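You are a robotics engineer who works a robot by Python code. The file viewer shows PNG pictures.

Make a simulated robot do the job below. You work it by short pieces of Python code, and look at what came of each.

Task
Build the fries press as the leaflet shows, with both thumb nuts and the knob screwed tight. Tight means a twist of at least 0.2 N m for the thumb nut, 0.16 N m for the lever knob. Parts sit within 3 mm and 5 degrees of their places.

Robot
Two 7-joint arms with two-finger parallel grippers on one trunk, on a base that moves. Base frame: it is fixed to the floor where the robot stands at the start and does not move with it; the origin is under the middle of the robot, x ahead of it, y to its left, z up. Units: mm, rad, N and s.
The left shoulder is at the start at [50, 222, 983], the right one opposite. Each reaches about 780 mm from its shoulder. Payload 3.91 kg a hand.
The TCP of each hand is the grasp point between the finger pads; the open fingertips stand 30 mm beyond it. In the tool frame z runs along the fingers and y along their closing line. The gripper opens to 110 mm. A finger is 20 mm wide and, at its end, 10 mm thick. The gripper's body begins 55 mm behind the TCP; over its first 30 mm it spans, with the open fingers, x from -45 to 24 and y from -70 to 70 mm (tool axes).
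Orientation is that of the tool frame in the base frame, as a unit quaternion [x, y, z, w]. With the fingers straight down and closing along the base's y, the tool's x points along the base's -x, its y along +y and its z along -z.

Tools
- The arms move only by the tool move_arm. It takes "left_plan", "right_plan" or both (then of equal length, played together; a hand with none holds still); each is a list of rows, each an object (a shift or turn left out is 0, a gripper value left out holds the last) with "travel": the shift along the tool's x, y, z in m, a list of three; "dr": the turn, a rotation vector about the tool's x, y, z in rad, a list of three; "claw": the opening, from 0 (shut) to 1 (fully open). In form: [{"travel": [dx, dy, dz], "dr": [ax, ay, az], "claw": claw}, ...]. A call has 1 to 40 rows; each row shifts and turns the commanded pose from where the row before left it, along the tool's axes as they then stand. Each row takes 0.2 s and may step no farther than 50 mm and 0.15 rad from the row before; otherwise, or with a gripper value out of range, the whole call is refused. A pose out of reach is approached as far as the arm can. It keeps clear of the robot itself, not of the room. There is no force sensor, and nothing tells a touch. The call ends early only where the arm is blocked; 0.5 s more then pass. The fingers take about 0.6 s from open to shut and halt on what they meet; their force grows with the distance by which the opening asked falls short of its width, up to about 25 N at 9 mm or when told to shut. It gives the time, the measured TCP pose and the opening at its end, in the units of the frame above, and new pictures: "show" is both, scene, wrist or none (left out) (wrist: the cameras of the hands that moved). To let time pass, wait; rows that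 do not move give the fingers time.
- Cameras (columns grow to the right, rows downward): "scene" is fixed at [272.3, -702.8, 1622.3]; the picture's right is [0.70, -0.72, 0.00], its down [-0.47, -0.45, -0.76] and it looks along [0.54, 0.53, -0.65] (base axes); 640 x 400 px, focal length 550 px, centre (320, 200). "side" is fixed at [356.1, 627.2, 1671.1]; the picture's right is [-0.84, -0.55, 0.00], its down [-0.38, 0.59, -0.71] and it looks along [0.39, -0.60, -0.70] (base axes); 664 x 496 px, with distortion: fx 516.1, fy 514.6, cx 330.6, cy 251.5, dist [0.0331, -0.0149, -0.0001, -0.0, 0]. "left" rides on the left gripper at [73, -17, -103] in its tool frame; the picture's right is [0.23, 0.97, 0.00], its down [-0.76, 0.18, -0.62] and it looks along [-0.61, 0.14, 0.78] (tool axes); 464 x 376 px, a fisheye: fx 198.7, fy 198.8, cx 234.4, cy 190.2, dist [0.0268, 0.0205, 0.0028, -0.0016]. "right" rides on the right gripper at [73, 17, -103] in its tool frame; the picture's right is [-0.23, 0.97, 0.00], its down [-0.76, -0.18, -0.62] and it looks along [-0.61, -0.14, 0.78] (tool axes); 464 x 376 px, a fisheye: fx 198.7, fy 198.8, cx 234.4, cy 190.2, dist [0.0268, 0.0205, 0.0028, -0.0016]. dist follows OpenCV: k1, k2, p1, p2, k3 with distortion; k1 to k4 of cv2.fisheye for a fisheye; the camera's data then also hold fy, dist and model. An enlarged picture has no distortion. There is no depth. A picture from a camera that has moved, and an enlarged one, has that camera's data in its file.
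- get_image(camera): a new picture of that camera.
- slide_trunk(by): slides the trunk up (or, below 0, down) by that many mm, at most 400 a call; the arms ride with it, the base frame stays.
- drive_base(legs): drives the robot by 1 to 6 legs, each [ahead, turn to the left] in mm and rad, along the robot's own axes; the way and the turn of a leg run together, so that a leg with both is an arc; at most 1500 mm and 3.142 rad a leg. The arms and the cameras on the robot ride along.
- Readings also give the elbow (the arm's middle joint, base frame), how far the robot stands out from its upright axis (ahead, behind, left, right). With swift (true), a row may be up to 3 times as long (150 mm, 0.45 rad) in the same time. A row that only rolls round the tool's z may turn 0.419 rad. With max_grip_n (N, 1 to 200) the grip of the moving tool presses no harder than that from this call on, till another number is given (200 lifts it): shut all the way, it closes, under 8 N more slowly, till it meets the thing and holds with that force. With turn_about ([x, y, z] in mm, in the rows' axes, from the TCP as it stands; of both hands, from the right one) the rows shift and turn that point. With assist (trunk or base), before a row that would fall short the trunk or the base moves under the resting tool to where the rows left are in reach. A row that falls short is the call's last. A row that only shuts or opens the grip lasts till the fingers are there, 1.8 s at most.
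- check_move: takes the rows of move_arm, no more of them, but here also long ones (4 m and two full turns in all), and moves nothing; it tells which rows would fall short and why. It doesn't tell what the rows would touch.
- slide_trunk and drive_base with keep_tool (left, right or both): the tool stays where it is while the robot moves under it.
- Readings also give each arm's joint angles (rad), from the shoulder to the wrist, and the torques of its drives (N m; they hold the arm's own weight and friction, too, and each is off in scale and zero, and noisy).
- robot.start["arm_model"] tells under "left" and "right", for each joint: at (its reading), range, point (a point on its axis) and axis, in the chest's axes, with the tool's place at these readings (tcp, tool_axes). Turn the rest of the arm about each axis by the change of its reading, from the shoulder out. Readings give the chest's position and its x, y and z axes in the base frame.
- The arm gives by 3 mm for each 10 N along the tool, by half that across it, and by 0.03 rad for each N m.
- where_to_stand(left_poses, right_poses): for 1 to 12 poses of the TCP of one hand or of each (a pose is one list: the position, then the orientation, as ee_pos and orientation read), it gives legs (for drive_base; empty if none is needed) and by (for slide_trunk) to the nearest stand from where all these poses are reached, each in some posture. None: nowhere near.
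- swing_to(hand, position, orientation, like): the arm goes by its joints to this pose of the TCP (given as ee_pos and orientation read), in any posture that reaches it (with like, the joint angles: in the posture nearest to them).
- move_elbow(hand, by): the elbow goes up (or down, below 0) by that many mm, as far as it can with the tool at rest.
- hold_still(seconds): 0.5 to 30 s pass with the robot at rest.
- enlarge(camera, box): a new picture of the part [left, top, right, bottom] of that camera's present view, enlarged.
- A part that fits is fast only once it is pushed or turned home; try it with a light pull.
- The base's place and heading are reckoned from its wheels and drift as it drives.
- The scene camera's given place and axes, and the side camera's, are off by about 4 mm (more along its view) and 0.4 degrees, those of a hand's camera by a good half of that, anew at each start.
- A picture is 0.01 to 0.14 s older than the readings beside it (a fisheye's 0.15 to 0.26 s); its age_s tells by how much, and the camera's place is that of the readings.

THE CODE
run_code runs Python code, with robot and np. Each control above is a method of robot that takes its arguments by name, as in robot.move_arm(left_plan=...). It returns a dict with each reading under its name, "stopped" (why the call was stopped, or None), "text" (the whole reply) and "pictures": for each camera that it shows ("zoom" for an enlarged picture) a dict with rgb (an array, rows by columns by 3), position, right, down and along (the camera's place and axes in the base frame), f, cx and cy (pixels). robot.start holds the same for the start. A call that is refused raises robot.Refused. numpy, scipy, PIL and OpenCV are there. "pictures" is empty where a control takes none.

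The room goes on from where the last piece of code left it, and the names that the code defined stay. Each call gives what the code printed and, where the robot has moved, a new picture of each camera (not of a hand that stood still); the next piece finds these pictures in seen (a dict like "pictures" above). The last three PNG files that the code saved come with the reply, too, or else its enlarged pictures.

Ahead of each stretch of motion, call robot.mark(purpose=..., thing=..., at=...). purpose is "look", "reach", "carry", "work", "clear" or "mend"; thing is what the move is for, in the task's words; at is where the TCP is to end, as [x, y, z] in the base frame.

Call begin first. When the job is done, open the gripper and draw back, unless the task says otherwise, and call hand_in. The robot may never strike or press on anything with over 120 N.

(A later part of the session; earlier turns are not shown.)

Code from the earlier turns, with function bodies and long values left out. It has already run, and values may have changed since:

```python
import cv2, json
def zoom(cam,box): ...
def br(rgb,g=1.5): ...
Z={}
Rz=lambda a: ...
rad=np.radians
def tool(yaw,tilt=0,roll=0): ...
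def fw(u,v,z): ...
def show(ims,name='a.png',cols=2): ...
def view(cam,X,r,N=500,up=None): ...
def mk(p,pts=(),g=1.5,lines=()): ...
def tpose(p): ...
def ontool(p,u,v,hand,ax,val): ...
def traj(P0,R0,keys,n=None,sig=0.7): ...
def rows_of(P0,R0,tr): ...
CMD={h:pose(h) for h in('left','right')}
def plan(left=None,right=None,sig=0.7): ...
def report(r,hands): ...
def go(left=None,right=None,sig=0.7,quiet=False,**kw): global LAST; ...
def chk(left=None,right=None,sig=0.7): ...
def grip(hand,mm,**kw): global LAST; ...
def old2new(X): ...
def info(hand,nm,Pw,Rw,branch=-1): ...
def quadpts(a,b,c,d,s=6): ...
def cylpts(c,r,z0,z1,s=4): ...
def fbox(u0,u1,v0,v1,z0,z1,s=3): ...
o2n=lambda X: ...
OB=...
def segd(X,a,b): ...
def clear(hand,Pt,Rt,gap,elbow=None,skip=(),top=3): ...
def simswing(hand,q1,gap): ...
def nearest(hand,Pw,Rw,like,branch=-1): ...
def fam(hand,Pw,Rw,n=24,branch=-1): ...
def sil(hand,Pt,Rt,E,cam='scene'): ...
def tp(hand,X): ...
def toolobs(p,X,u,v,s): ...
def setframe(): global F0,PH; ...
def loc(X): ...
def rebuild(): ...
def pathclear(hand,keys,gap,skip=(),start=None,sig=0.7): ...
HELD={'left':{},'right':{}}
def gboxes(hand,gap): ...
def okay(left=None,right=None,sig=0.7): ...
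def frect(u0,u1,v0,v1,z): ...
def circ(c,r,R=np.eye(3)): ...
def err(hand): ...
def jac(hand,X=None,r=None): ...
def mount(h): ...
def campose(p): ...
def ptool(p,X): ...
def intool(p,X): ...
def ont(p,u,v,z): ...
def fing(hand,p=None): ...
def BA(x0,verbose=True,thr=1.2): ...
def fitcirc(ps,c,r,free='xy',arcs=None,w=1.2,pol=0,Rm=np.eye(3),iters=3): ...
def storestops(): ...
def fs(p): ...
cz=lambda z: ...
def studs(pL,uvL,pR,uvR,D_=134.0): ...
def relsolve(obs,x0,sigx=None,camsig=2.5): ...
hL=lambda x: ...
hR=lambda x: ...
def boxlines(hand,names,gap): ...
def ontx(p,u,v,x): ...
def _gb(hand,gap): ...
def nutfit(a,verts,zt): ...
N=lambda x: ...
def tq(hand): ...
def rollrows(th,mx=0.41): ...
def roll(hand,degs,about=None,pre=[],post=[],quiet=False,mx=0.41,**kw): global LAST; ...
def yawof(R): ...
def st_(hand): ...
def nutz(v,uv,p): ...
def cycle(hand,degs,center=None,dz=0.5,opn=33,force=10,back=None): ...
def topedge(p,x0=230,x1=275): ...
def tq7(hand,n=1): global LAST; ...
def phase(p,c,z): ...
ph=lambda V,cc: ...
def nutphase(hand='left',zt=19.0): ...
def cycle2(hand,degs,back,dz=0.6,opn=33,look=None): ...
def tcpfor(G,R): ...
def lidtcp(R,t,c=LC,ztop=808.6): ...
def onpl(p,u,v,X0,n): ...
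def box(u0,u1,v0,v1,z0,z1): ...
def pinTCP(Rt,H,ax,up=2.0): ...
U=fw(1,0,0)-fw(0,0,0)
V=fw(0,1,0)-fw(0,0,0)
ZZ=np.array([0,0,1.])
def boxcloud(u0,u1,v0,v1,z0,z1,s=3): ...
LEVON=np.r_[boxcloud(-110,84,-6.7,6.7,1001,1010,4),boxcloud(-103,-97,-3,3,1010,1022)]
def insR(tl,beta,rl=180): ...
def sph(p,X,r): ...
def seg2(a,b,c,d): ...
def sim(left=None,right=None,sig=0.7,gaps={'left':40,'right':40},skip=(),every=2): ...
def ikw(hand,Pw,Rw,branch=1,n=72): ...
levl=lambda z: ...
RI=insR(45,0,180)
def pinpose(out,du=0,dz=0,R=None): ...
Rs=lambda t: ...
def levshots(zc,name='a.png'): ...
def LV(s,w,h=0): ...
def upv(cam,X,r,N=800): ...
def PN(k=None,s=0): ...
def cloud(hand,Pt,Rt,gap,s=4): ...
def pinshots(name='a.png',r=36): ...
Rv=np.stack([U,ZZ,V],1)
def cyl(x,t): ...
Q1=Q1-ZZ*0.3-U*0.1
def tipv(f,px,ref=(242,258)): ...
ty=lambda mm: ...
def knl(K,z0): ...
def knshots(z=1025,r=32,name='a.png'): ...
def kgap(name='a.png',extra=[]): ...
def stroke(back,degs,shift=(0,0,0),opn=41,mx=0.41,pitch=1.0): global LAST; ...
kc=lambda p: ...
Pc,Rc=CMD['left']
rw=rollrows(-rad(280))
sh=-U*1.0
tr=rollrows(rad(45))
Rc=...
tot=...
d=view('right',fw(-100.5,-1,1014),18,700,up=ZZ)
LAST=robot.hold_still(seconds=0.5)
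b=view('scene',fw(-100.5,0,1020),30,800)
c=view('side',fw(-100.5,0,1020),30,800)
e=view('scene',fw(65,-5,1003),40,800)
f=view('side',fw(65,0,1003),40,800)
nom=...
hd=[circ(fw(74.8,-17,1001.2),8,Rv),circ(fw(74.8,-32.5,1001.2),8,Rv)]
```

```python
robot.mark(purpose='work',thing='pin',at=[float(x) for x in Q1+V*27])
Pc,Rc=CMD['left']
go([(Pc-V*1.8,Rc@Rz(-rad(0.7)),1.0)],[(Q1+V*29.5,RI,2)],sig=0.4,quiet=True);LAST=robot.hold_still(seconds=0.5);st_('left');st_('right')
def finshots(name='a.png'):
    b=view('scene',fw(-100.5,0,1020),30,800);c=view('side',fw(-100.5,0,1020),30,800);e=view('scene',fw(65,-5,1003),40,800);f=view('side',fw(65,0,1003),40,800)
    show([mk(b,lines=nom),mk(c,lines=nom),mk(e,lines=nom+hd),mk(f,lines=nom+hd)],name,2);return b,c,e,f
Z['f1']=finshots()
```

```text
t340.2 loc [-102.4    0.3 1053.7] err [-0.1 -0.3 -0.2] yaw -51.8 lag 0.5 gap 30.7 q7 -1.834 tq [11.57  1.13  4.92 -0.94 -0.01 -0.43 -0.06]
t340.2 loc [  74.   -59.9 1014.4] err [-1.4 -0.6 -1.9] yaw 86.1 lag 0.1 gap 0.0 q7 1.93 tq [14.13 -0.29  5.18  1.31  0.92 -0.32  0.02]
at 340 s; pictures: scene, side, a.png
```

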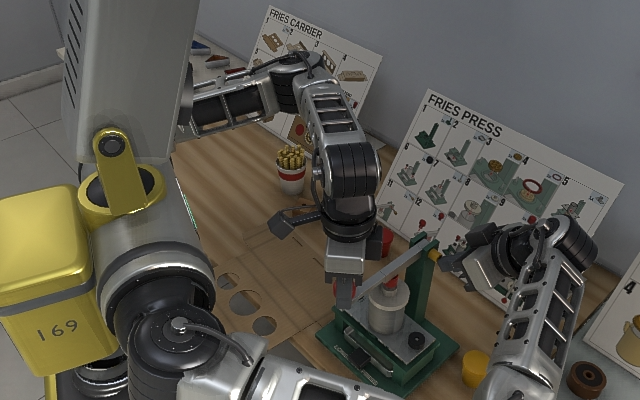

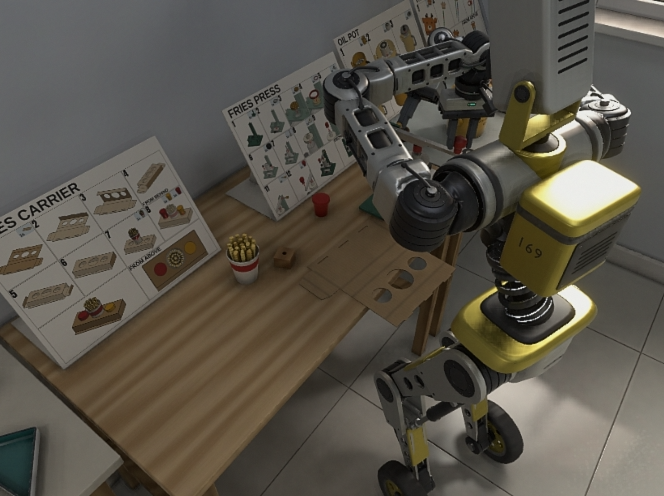

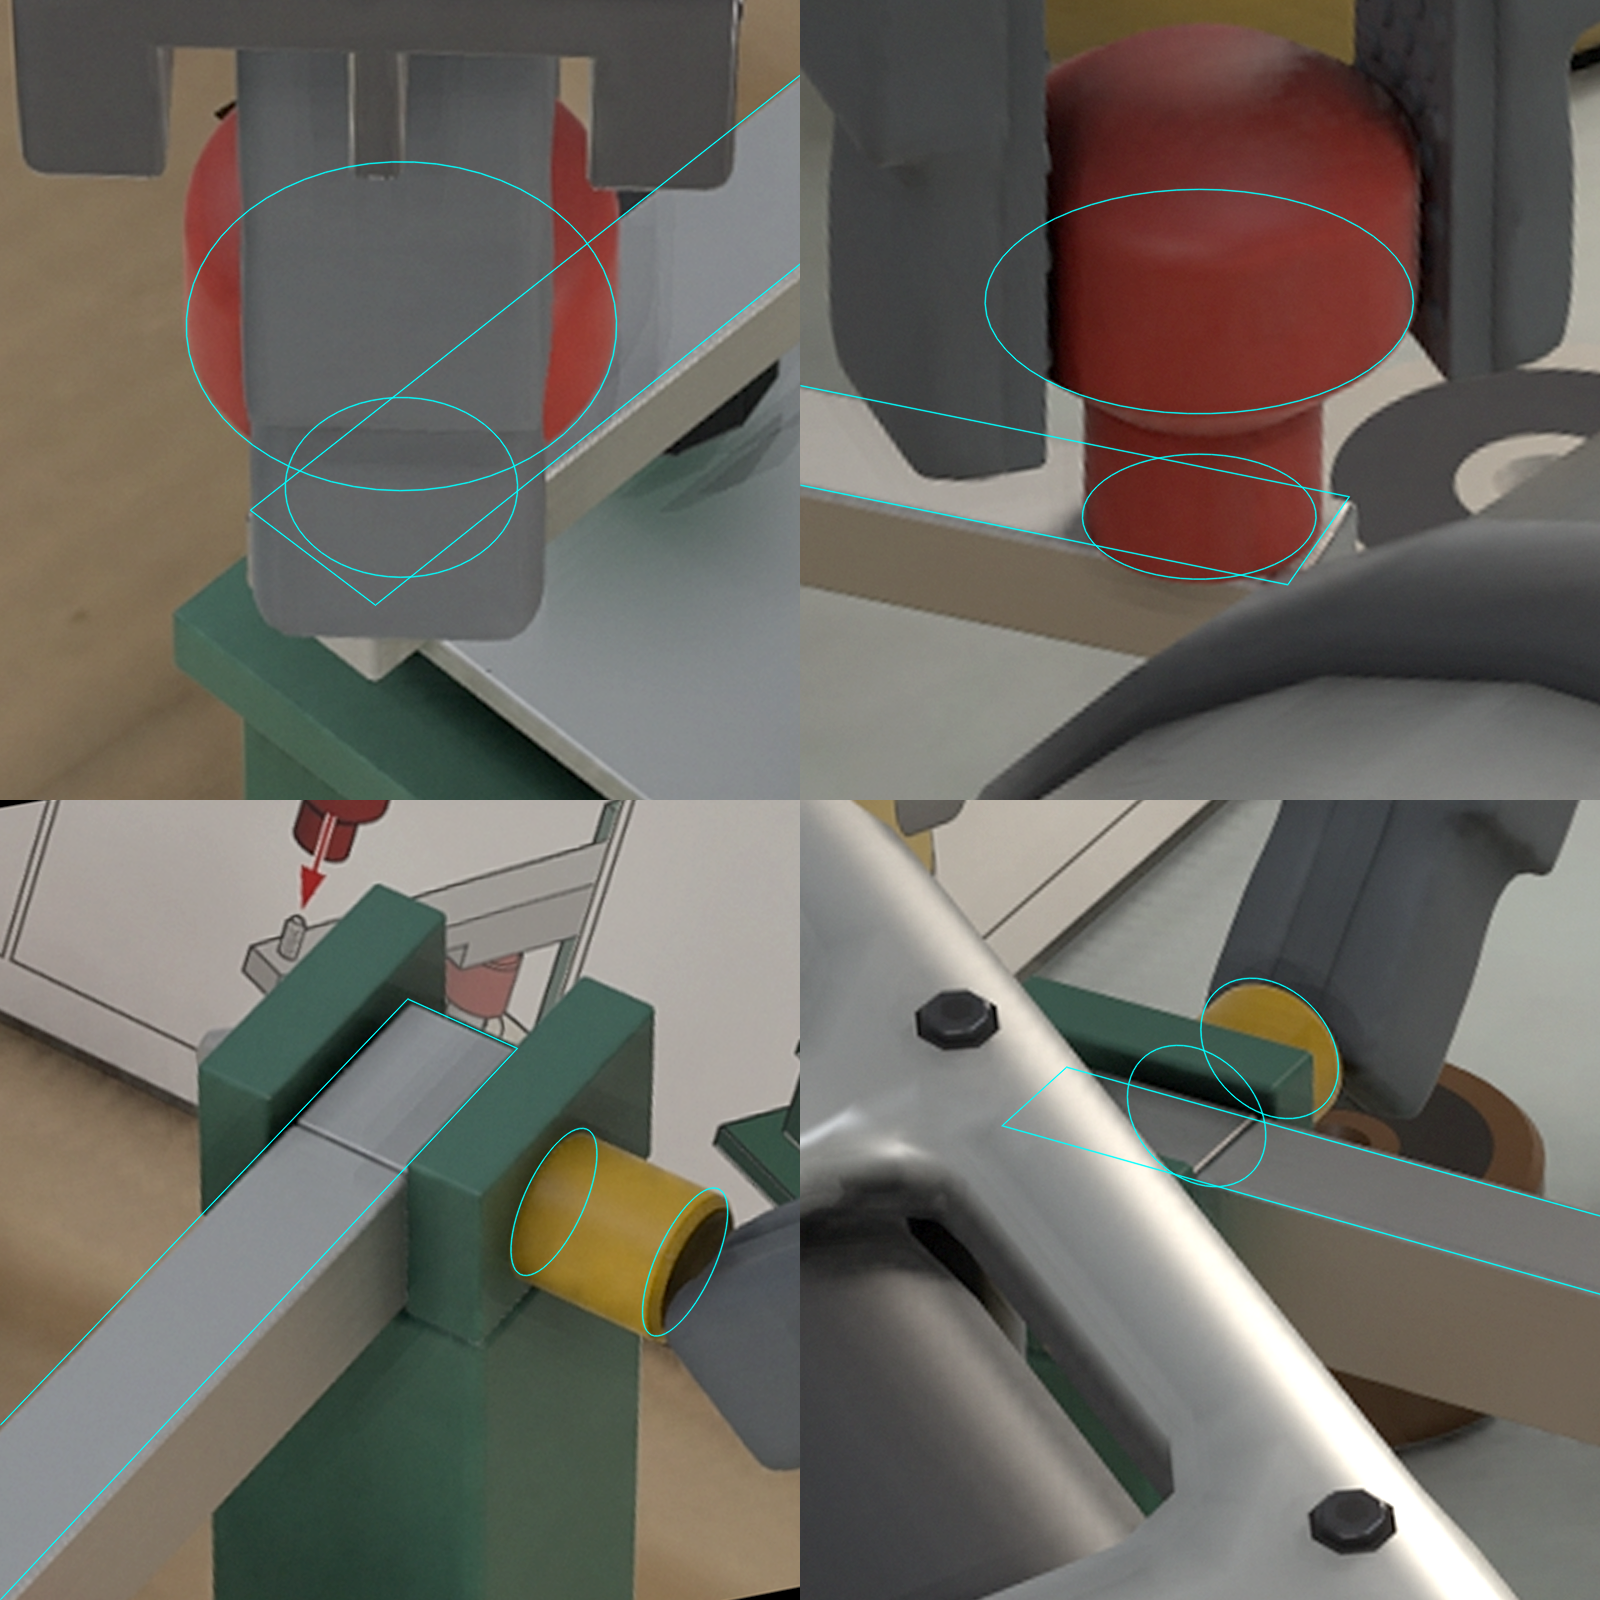

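```python
Pc,Rc=CMD['left'];Pr=CMD['right'][0]
LE=np.array([735,-215,1135.])
kl=[(Pc+ZZ*45,Rc,24,60),(Pc+[15,45,80],tool(-42),40,110),(LE,tool(-15),44)]
kr=[(Pr-V*8,RI,6),(Pr-V*45+ZZ*10,RI,26),(Pr-V*125+ZZ*45-U*25,RI,36,110)]
HELD['left']={};OB['levon']=np.r_[LEVON,np.array([fw(-100.4+16*np.cos(t),16*np.sin(t),z) for t in np.linspace(0,6.28,24) for z in(1029,1036,1043)]),[fw(-100.4,0,1046.5)]]
sim(kl,kr,gaps={'left':50,'right':0},every=2)
if okay(kl,kr):
    robot.mark(purpose='clear',thing='lever knob and pin',at=[float(x) for x in LE])
    LAST=robot.move_arm(left_plan=[{'claw':50/110}]);st_('left')
    go(kl,kr)
    LAST=robot.hold_still(seconds=1.0)
    Z['f2']=finshots()
```

```text
10 rows
 0 l [663, -378, 1058] m0.27 j0.02 q7 -1.8 q5 -1.4 E[819, -138, 1209] (8.1, 'levon', 'f+') | r [836, -451, 1016] m0.56 j0.01 q7 1.9 q5 -1.0 E[547, -643, 1107] (14.8, 'post', 'f+') | arms 104
 2 l [665, -373, 1093] m0.28 j0.05 q7 -1.8 q5 -1.3 E[816, -132, 1232] (20.5, 'levon', 'f-') | r [835, -461, 1018] m0.54 j0.02 q7 1.9 q5 -1.0 E[544, -644, 1110] (24.9, 'post', 'f+') | arms 120
 4 l [681, -330, 1128] m0.36 j0.10 q7 -1.7 q5 -1.1 E[819, -79, 1288] (54.2, 'levon', 'f-') | r [831, -494, 1027] m0.48 j0.04 q7 1.8 q5 -0.9 E[536, -650, 1122] (57.3, 'post', 'f+') | arms 156
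 6 l [709, -269, 1134] m0.38 j0.11 q7 -1.5 q5 -1.0 E[834, -10, 1297] (90.8, 'levon', 'f-') | r [816, -538, 1045] m0.40 j0.05 q7 1.7 q5 -0.9 E[521, -658, 1140] (103.4, 'post', 'f+') | arms 193
 8 l [732, -221, 1135] m0.36 j0.07 q7 -1.4 q5 -1.0 E[839, 45, 1291] (134.9, 'levon', 'f-') | r [804, -569, 1059] m0.33 j0.03 q7 1.7 q5 -0.8 E[511, -662, 1154] (194.1, 'levon', 'upper') | arms 227
 9 l [735, -215, 1135] m0.36 j0.03 q7 -1.4 q5 -1.0 E[837, 53, 1292] (237.2, 'levon', 'wrist') | r [802, -574, 1061] m0.32 j0.01 q7 1.7 q5 -0.8 E[510, -662, 1156] (194.6, 'levon', 'upper') | arms 231
10 rows: every row is in reach
t340.8 loc [-102.4   -0.2 1053.7] err [-0.1 -0.8 -0.2] yaw -52.4 lag -0.1 gap 49.7 q7 -1.841 tq [11.75  0.36  5.11 -1.17  0.1  -0.25  0.01]
left at [ 736.  -215.5 1134.4] err [ 1.  -0.5 -0.6] rot err [-0.01 -0.11 -0.17] gap 109.8 
  q [1.988, 0.482, -1.346, 2.049, -1.042, 1.749, -1.347] elbow [849.6, 42.6, 1264.1] tq [11.04, 0.41, 3.41, -2.29, 0.09, -0.17, 0.14]
right at [ 800.1 -575.4 1061.6] err [-2.2 -1.9  0.3] rot err [ 0.1  -0.34 -0.19] gap 109.8 
  q [1.447, 0.86, -1.187, 1.199, -0.953, 1.752, 1.721] elbow [512.2, -659.1, 1133.2] tq [13.7, 0.43, 4.48, 0.91, 0.58, 0.05, 0.05]
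t 343.3 stopped None chest [444.4, -160.0, 1149.2]
at 344 s; pictures: scene, right, left, side, a.png
```

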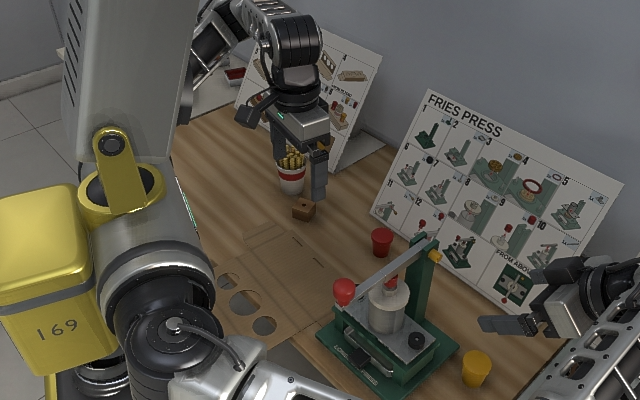

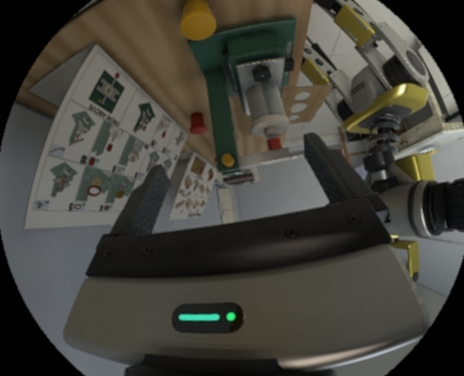

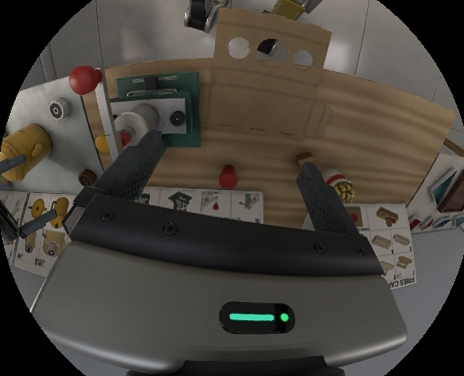

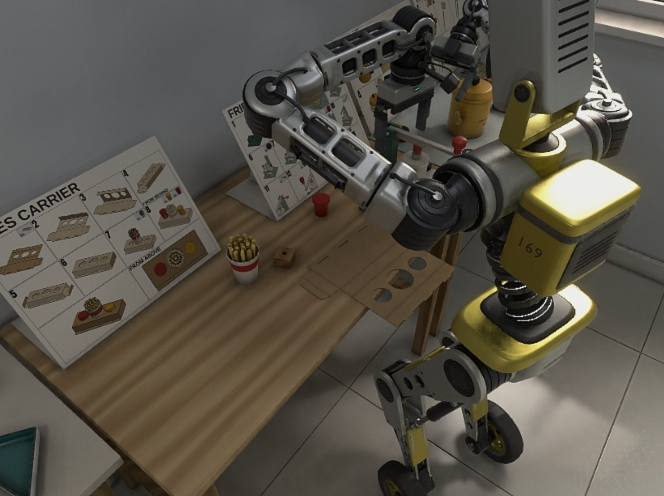

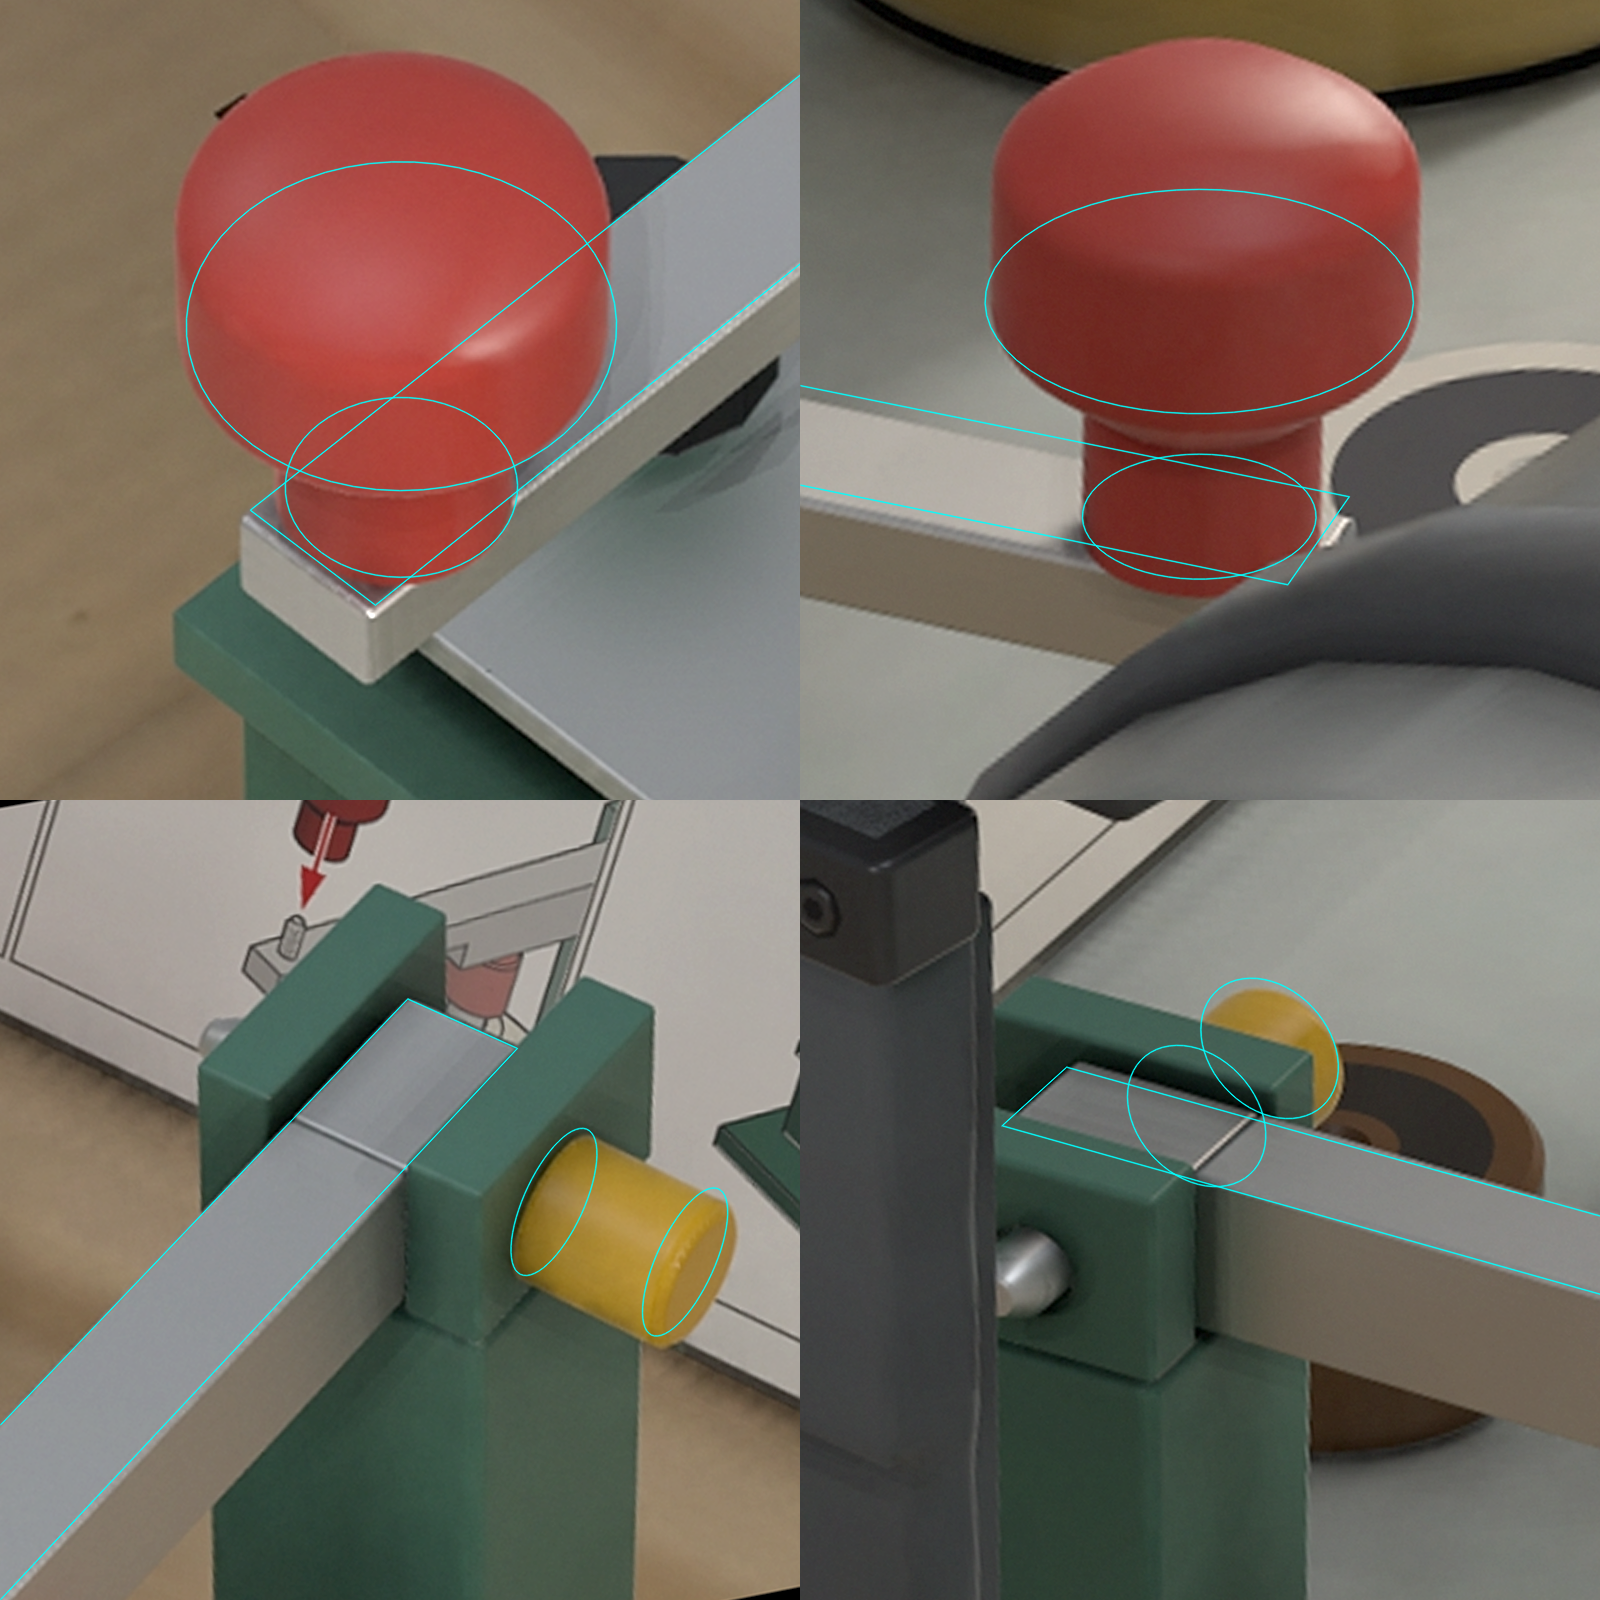

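```python
LAST=robot.hold_still(seconds=5)
e2=view('scene',fw(65,-5,1003),40,800)
n=view('scene',fw(0,0,840),130,700)
w1=view('scene',fw(0,0,920),175,900);w2=view('right',fw(-10,0,930),150,900,up=ZZ)
show([mk(w1),mk(w2,g=2)],'a.png',2)
df=lambda p,q:np.clip(np.abs(br(p['rgb'],1.5).astype(int)-br(q['rgb'],1.5).astype(int))*3,0,255).astype(np.uint8)
show([mk(Z['fr0']),mk(n),df(n,Z['fr0']),cv2.resize(df(e2,Z['f2'][2]),(700,700))],'b.png',2)
l=view('left',fw(-20,0,880),150,900,up=U);lf=zoom('scene',[430,215,545,320])['rgb']
show([mk(l),cv2.resize(br(lf,1.4),None,fx=900/lf.shape[1],fy=900/lf.shape[1],interpolation=cv2.INTER_CUBIC)],'c.png',2)
```

```text
at 349 s; pictures: scene, side, a.png, b.png, c.png
```

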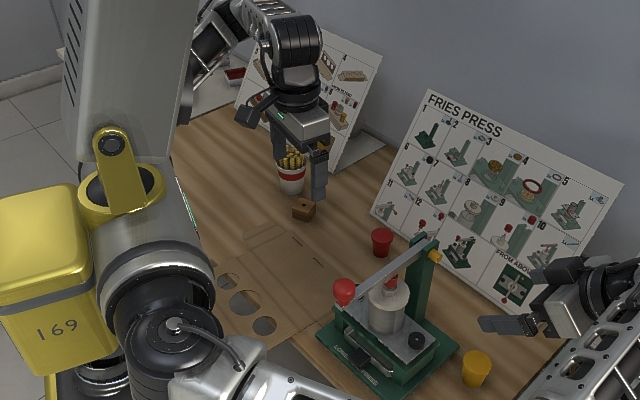

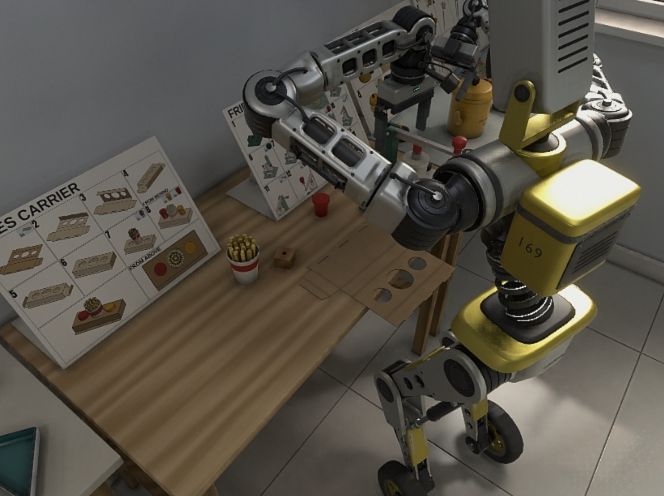

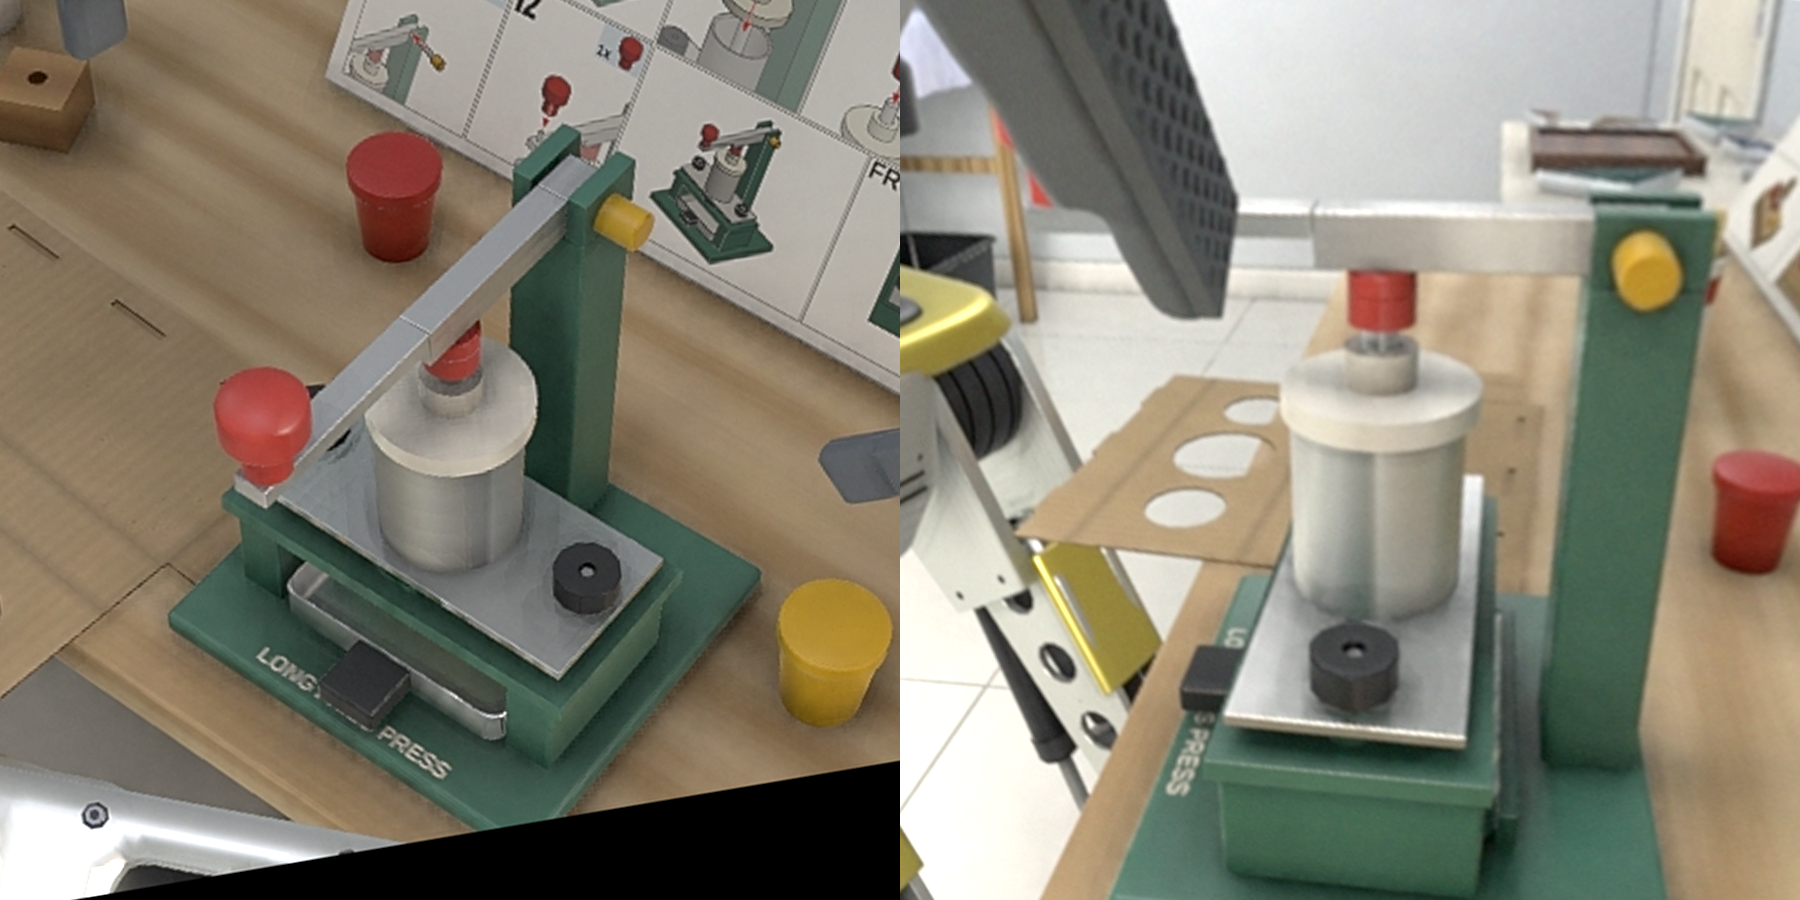

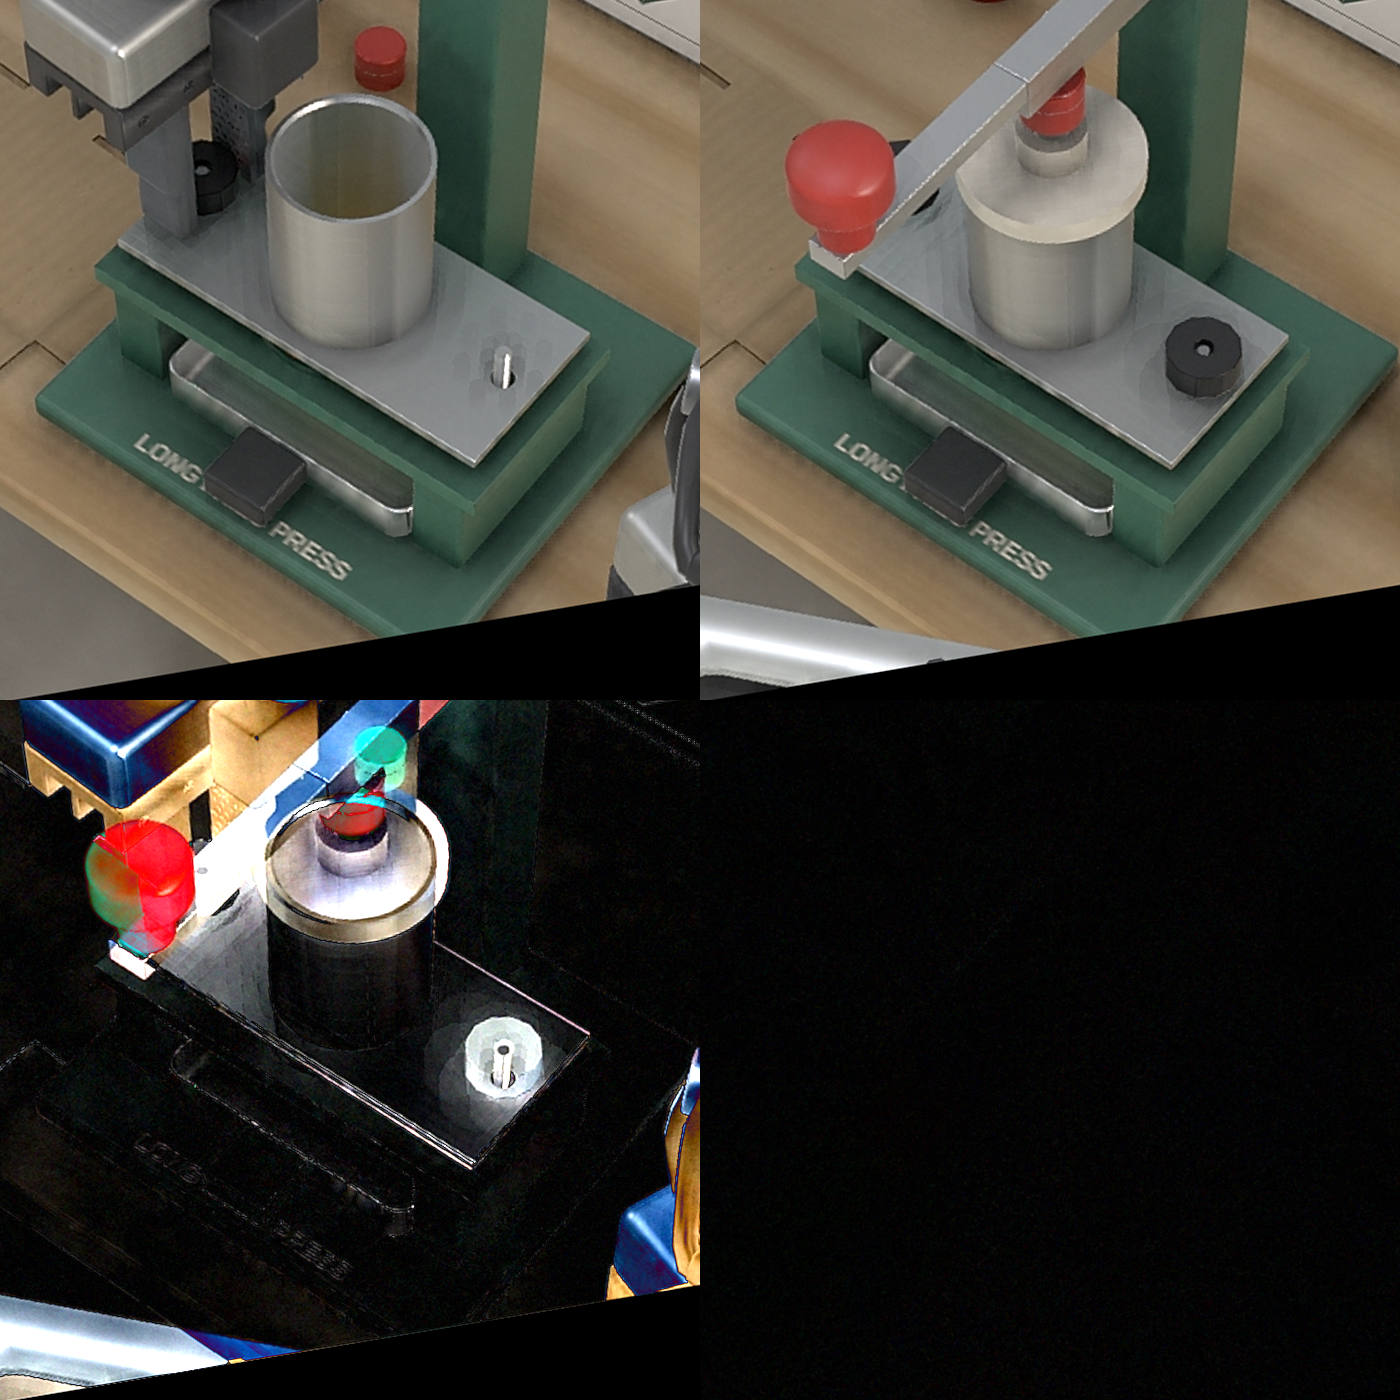

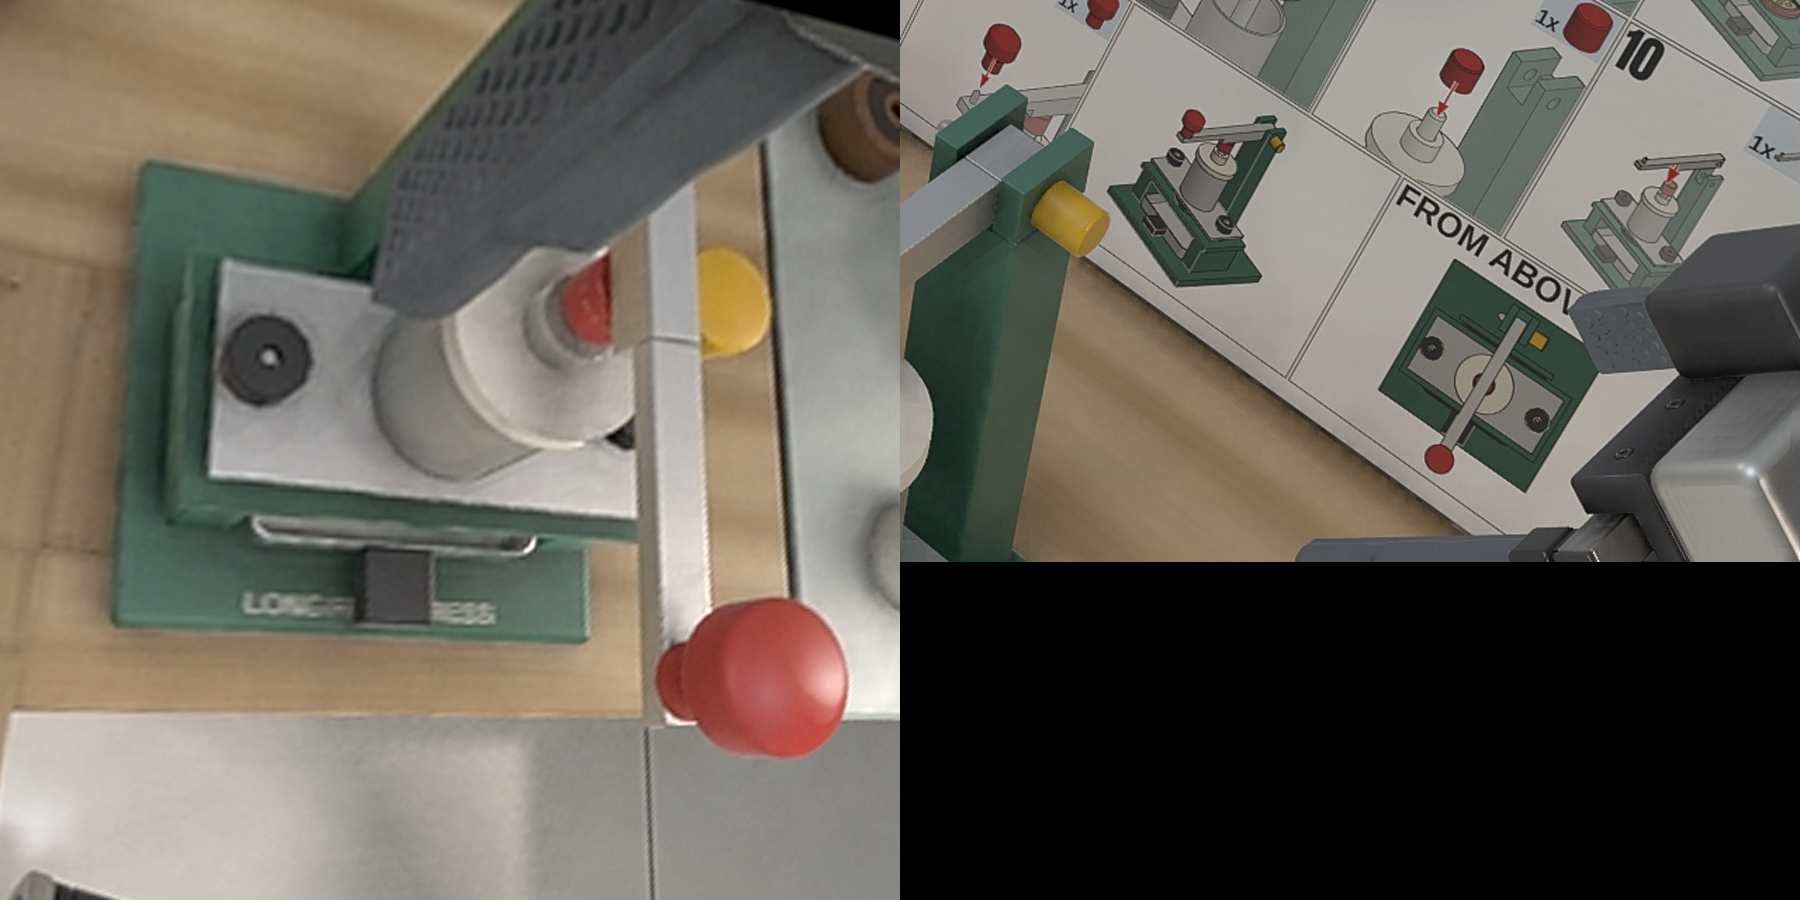

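Request:
hand_in()

```text
Handed in.
```

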